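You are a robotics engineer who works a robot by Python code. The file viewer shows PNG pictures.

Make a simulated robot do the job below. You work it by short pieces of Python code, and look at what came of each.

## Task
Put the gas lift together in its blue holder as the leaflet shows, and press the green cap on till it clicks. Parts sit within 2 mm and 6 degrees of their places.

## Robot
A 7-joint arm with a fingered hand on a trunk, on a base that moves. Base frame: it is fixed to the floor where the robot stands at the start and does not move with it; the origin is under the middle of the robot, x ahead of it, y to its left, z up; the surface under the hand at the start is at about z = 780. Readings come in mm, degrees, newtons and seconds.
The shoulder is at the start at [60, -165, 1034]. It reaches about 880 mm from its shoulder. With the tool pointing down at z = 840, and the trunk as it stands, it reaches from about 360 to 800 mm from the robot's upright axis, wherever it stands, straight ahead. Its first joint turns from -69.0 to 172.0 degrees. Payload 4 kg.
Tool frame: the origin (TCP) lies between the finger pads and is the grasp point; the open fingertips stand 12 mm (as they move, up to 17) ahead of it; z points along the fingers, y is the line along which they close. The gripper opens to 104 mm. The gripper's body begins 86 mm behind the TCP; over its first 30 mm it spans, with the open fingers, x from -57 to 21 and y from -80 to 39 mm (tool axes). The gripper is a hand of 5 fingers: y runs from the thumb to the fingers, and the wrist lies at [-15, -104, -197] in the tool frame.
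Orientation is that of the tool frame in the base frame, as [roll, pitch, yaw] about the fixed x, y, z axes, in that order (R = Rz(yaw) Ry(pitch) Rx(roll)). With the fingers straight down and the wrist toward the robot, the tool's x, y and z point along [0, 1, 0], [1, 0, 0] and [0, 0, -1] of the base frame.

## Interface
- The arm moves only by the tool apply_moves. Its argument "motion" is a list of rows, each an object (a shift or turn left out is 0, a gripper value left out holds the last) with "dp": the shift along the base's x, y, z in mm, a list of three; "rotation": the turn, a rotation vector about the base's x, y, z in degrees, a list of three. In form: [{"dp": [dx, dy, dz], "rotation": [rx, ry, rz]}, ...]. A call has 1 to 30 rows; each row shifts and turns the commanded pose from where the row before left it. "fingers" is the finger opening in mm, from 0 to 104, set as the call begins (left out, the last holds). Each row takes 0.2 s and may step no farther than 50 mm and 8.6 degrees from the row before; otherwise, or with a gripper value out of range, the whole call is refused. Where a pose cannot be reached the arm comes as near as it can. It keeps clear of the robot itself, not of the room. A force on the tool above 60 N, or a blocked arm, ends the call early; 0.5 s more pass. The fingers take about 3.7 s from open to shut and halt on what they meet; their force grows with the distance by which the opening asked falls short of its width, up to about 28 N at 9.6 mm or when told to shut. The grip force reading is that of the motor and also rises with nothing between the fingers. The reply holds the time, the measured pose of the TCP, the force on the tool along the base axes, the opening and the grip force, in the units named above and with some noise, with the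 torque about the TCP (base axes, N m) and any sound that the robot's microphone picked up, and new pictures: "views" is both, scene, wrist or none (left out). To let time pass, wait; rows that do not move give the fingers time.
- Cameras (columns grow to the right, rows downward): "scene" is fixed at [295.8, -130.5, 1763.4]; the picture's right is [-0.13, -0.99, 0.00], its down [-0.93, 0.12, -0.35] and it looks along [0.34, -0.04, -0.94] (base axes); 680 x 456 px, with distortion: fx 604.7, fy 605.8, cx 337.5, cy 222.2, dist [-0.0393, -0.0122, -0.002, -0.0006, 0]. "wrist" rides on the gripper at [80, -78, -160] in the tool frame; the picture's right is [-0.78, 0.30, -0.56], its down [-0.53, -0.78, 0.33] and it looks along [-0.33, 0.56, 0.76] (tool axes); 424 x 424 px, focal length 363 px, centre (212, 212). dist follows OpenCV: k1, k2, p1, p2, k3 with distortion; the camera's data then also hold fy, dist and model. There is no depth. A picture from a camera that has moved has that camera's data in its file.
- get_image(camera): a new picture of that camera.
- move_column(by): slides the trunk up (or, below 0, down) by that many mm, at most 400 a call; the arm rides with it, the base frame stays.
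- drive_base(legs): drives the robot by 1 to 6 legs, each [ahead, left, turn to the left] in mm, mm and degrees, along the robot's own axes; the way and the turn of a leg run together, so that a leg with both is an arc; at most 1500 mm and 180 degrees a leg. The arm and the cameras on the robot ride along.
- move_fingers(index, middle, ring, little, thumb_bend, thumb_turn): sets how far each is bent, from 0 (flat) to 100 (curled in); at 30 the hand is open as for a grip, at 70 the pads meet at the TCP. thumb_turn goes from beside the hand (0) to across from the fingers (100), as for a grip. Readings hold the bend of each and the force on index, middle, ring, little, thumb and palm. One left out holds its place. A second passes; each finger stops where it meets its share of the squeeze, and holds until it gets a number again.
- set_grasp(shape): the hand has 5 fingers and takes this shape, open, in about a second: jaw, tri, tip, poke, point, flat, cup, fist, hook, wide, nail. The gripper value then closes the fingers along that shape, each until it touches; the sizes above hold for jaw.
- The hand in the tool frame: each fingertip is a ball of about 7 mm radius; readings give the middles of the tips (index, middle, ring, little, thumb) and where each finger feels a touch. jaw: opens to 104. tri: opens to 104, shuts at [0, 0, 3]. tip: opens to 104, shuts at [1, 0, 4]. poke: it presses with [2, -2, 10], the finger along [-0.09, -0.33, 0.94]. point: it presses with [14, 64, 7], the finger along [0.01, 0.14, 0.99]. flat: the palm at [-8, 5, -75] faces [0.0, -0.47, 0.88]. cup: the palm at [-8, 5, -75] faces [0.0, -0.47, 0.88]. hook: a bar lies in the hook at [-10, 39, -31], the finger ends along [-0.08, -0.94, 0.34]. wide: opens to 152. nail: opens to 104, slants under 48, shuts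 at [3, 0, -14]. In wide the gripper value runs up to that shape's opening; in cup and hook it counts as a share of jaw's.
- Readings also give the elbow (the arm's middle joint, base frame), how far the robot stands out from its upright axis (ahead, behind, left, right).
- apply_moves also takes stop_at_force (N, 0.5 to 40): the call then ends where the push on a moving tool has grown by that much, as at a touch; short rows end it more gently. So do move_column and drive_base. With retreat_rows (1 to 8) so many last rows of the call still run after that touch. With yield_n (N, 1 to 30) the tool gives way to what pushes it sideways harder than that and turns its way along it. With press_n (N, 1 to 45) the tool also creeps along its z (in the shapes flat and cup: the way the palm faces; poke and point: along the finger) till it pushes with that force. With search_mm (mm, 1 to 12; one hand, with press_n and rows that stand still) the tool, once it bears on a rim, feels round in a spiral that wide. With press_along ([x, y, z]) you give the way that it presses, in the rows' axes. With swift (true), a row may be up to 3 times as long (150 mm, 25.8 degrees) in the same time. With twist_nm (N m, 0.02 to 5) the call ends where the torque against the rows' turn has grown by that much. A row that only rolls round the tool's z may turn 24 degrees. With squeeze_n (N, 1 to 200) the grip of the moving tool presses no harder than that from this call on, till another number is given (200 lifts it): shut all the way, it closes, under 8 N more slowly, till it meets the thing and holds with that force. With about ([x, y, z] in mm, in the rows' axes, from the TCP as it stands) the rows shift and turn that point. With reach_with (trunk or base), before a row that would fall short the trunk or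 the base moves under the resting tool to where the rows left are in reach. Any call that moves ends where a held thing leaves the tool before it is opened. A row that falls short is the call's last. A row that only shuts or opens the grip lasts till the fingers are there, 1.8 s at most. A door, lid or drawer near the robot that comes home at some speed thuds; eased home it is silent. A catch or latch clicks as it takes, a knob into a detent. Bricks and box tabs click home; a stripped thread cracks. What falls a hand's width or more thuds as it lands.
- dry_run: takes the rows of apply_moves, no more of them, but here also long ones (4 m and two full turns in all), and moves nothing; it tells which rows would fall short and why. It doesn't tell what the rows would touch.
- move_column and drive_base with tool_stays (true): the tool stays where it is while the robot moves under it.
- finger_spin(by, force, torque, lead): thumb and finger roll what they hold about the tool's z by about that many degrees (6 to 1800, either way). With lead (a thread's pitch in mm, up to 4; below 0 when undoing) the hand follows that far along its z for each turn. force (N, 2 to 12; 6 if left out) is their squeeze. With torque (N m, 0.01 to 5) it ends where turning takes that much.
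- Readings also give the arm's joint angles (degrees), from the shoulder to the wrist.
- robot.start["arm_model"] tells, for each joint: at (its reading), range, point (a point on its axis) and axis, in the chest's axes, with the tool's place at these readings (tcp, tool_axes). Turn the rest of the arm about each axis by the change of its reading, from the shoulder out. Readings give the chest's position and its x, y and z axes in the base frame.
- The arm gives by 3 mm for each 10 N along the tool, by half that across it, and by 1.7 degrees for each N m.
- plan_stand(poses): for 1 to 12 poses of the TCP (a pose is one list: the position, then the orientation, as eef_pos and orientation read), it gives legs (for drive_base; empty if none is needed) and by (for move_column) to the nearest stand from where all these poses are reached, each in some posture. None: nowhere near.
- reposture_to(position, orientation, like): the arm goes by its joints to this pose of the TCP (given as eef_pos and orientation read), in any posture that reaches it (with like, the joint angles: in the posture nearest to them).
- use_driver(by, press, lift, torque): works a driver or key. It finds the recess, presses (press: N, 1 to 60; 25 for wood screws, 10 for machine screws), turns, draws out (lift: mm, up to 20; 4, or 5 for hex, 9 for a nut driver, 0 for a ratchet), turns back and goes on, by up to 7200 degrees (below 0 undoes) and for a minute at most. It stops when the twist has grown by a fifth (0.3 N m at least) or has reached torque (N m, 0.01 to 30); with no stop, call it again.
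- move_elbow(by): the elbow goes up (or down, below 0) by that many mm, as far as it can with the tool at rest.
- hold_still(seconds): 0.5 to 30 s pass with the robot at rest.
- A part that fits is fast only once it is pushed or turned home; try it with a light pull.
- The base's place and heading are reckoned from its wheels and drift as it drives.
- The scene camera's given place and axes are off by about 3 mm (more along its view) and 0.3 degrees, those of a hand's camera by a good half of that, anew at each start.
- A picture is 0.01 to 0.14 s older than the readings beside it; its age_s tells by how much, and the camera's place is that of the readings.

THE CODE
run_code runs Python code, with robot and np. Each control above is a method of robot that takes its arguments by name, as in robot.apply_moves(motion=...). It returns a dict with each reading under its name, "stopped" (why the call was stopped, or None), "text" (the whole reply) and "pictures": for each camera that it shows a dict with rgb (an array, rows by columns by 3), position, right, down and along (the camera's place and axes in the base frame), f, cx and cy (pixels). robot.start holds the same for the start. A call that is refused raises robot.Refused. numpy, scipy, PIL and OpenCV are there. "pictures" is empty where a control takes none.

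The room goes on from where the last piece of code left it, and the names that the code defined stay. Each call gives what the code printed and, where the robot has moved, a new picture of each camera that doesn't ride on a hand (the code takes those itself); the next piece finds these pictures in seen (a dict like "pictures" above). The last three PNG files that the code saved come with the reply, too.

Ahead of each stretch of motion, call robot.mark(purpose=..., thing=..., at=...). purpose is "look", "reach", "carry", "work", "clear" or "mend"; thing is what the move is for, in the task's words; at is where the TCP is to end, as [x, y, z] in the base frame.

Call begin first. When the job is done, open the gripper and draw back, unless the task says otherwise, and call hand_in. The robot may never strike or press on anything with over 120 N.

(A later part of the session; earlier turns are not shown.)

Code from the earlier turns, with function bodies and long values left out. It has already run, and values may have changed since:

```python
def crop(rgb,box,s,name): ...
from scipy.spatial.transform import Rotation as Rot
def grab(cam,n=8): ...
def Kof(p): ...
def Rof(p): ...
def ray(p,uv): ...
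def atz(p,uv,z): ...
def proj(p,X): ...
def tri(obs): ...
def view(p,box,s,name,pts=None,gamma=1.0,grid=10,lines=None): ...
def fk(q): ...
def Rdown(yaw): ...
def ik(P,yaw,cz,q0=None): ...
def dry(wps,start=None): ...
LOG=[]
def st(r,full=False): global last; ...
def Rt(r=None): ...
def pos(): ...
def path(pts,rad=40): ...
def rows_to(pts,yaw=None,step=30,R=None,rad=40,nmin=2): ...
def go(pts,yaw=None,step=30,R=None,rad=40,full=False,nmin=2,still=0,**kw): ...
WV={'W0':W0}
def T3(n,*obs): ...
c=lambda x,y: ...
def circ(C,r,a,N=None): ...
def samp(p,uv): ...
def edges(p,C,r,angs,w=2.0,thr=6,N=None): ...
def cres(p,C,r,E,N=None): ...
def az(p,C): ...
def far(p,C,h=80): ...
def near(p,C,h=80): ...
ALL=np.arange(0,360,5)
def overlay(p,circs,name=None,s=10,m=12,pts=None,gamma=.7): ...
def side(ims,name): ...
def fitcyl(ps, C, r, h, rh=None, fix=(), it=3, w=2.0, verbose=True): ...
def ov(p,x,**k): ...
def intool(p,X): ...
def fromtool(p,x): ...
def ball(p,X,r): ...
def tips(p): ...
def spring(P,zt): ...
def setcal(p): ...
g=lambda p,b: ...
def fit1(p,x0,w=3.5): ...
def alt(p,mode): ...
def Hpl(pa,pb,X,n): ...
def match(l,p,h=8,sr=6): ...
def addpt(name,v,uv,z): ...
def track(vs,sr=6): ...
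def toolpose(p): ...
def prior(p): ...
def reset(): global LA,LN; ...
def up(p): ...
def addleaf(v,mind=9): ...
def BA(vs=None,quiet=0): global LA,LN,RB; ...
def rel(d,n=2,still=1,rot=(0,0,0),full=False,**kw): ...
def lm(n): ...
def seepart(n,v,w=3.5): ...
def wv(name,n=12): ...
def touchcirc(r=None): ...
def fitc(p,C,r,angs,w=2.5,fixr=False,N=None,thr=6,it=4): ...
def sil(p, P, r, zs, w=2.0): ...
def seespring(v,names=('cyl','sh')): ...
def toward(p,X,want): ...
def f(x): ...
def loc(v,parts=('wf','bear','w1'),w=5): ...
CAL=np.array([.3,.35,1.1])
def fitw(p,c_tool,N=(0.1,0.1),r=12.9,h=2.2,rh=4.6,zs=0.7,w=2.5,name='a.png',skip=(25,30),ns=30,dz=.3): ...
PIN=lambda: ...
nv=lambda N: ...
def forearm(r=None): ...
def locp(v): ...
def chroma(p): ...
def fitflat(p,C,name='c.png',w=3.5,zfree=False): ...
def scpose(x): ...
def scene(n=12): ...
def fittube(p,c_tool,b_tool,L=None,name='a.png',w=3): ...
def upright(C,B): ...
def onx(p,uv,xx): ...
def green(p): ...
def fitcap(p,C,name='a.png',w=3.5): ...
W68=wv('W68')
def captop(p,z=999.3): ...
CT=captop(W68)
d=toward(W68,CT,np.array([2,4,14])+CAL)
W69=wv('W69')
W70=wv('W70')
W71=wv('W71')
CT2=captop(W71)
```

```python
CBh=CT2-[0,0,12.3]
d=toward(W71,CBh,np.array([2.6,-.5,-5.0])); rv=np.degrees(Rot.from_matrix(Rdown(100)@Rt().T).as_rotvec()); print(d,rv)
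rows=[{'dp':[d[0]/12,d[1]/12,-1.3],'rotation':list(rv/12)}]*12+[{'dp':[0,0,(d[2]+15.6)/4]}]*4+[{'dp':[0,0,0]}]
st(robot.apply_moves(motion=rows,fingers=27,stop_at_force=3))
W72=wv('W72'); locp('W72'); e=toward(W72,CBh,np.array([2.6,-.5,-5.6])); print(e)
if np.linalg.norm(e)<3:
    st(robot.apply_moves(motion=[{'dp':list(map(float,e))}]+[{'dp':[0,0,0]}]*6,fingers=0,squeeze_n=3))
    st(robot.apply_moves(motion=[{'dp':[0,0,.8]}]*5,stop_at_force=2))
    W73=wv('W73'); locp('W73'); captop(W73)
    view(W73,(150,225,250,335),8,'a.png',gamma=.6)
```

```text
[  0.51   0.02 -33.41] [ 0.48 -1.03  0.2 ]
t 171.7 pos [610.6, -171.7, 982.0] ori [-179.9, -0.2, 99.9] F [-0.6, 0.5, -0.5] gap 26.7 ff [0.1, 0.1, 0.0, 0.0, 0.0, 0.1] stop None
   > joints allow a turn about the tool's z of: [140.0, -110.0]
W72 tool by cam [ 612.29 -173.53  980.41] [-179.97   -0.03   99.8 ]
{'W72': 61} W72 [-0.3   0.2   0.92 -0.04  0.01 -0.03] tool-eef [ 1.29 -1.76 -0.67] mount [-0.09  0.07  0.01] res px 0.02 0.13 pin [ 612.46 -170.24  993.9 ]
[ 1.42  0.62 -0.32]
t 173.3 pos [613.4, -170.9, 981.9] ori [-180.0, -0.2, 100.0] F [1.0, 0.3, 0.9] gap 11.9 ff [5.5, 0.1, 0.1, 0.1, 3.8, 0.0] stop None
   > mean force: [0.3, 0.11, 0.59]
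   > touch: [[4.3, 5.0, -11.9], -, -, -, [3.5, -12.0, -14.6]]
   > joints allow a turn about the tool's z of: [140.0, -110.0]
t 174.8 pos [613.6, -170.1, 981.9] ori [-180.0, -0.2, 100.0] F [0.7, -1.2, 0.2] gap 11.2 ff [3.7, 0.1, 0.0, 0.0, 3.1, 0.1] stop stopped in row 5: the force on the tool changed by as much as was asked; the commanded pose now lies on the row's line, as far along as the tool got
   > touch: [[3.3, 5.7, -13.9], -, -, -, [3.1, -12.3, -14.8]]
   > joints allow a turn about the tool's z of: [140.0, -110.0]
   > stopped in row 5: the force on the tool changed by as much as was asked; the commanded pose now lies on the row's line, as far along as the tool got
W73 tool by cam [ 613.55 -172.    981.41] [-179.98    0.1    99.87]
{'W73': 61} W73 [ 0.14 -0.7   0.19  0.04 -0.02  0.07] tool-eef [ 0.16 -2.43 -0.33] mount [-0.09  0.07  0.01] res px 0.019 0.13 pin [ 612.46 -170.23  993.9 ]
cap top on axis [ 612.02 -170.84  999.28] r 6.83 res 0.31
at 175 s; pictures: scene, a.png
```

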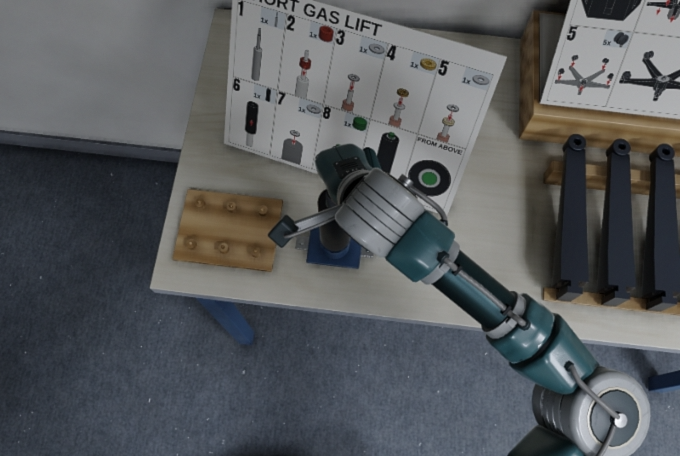

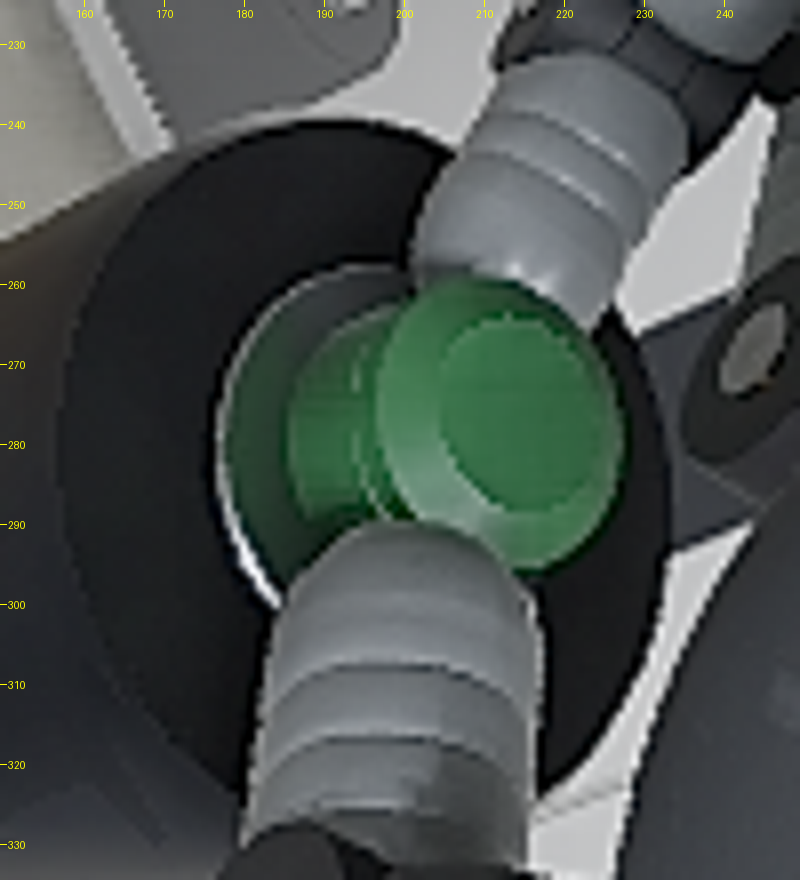

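```python
robot.mark(purpose='clear',thing='green cap',at=[520,-225,1060])
st(robot.apply_moves(motion=[{'dp':[0,0,0]}],fingers=34))
go([pos()+[0,0,70],[520,-225,1060]],yaw=100,step=25,rad=30,fingers=44)
st(robot.set_grasp(shape='jaw'))
W74=wv('W74'); locp('W74'); CT3=captop(W74)
C0=np.r_[PIN()[:2],984]
a3=fitc(W74,C0,23.3,ALL,w=2.5); b3=fitc(W74,C0-[0,0,152.5],23.8,near(W74,C0,85),w=3,fixr=True); print('tube top',a3[0],a3[1],'bottom',b3[0])
view(W74,(0,60,260,320),4,'a.png',gamma=.6,grid=20)
Se=scene(); view(Se,(150,130,470,300),4,'b.png',gamma=.7,grid=20)
print([l for r in LOG for l in r['text'].splitlines() if 'heard' in l])
```

```text
t 176.3 pos [613.5, -170.1, 982.0] ori [-180.0, -0.2, 100.0] F [-0.2, 1.4, 0.5] gap 34.8 ff [0.0, 0.0, 0.0, 0.1, 0.0, 0.1] stop None
   > mean force: [0.14, -0.13, -0.29]
   > joints allow a turn about the tool's z of: [140.0, -110.0]
t 178.6 pos [520.6, -225.5, 1059.2] ori [-179.8, 0.3, 100.0] F [-0.4, 0.9, -0.2] gap 43.6 ff [0.0, 0.0, 0.0, 0.1, 0.1, 0.0] stop None
   > joints allow a turn about the tool's z of: [140.0, -110.0]
t 179.5 pos [520.6, -225.7, 1059.6] ori [-179.8, 0.3, 100.0] F [-0.7, 0.5, 0.5] gap 94.7 ff [0.0, 0.1, 0.1, 0.0, 0.0, 0.0] stop None
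W74 tool by cam [ 520.46 -227.41 1061.03] [-179.83    0.47   99.97]
{'W74': 72} W74 [ 0.24 -0.04 -0.82 -0.04 -0.07  0.03] tool-eef [-0.15 -1.68  0.44] mount [-0.1   0.07  0.01] res px 0.019 0.13 pin [ 612.43 -170.25  993.9 ]
cap top on axis [ 612.41 -170.63 1000.27] r 6.82 res 0.38
tube top [ 611.17 -170.7   984.  ] 23.29927722073017 bottom [ 610.72 -170.97  831.5 ]
['heard: snap']
at 182 s; pictures: scene, a.png, b.png
```

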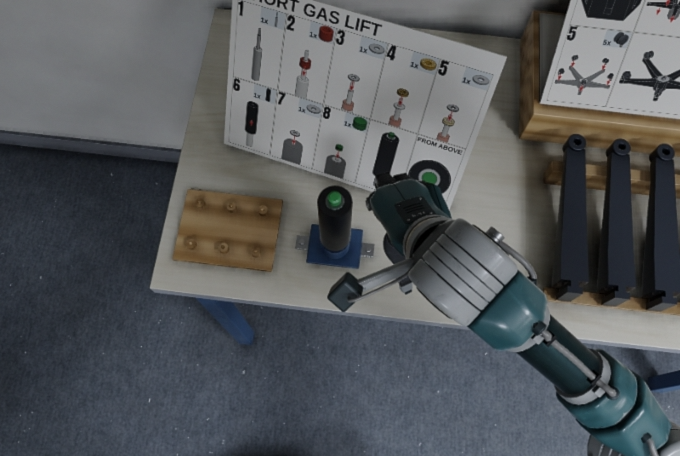

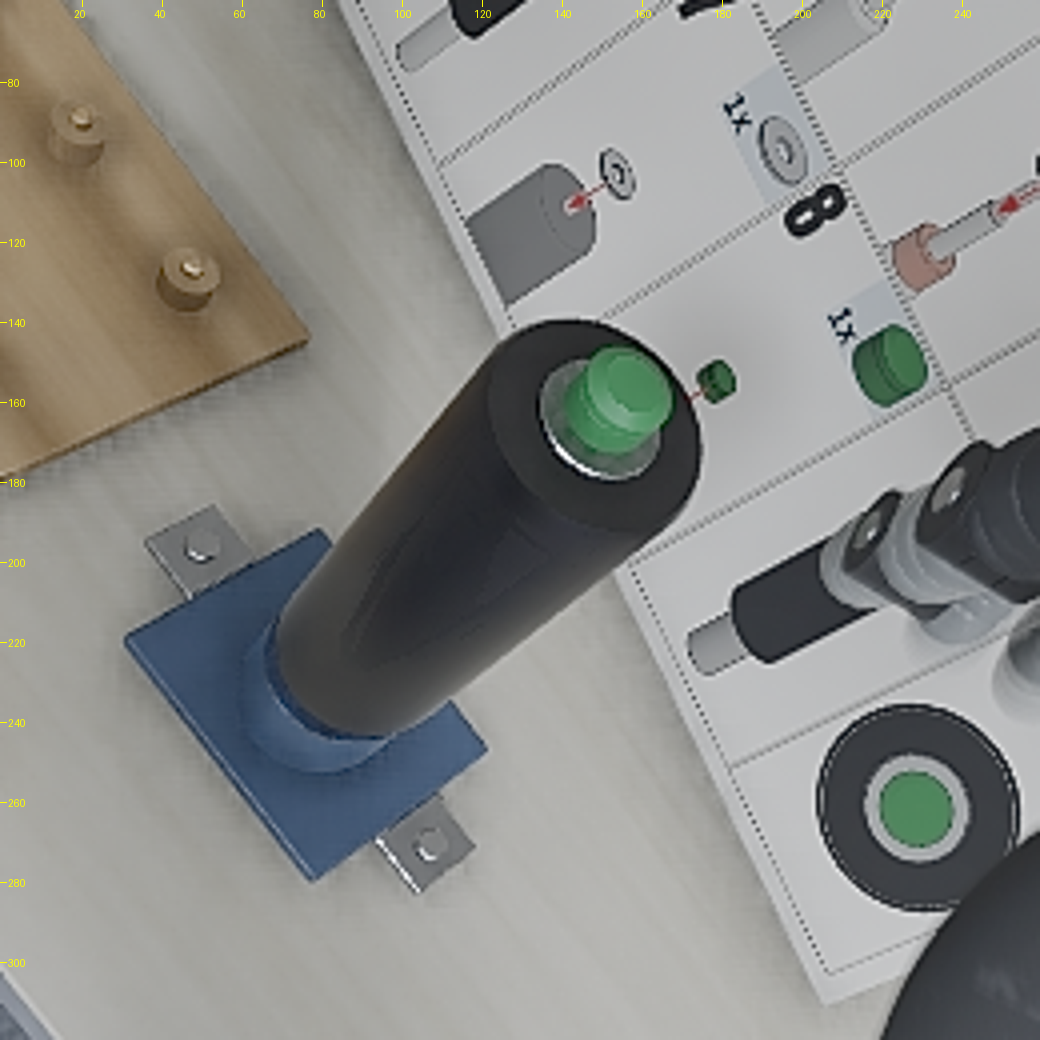

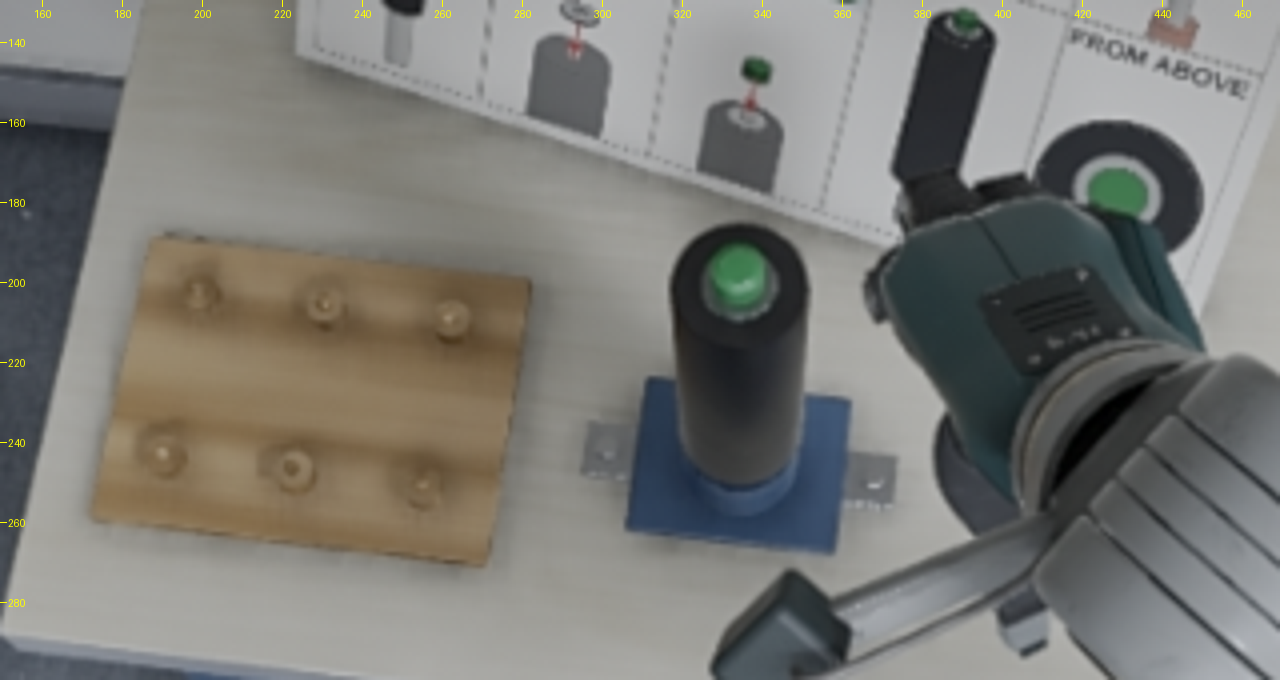

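```python
ims=[]
for n in ['W67','W68','W71','W72','W73','W74']:
    p=WV[n]; best=None
    for z in (998.5,999.5,1000.5):
        a_=fitc(p,np.r_[PIN()[:2],z],6,near(p,PIN(),120),w=1.2,thr=3,fixr=True,it=6)
        if best is None or a_[3]/len(a_[2])<best[3]/len(best[2]): best=a_
    o,v=ray(p,proj(p,best[0])[0]); X=o+v*((PIN()-o)[:2]@v[:2])/(v[:2]@v[:2]); print(n,X,best[3].round(2),len(best[2]))
    if n in('W68','W71','W74'): ims.append(overlay(p,[((*PIN()[:2],998.9),6),((*PIN()[:2],997.2),9),((*PIN()[:2],986.6),9),((*PIN()[:2],986.3),12.9)],s=9,m=5))
side(ims,'a.png')
```

```text
W67 [ 612.71 -169.85 1000.71] 0.11 48
W68 [ 612.6  -170.01 1000.39] 0.2 44
W71 [ 612.36 -170.35  999.03] 0.1 47
W72 [ 612.44 -170.24  998.94] 0.1 48
W73 [ 611.85 -171.05  997.85] 0.11 48
W74 [ 612.44 -170.07  999.05] 0.18 44
at 182 s; pictures: a.png
```

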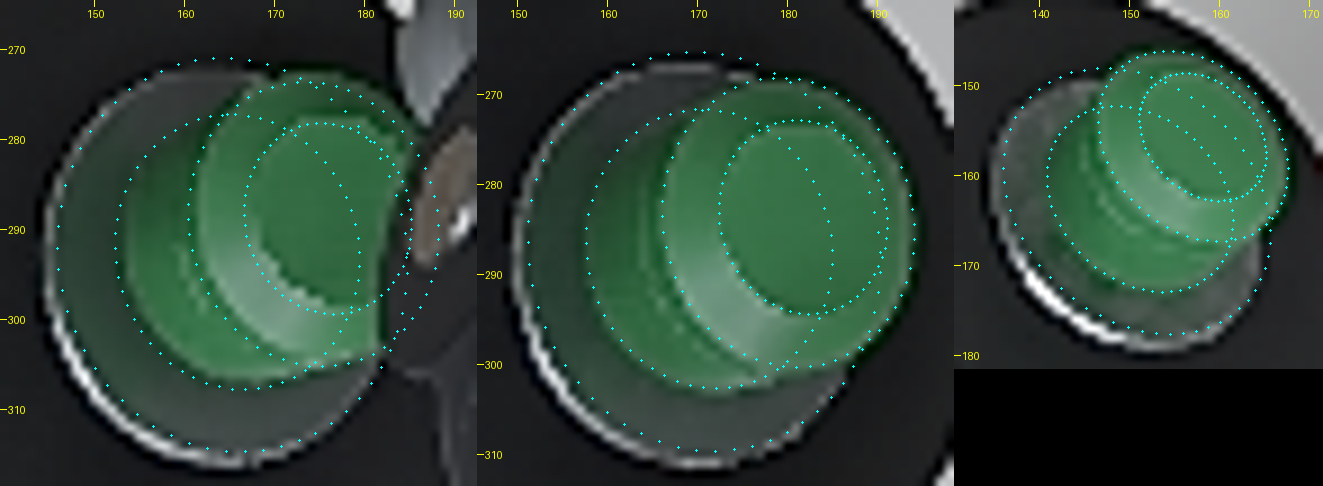

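Request:
hand_in()

```text
Handed in.
```

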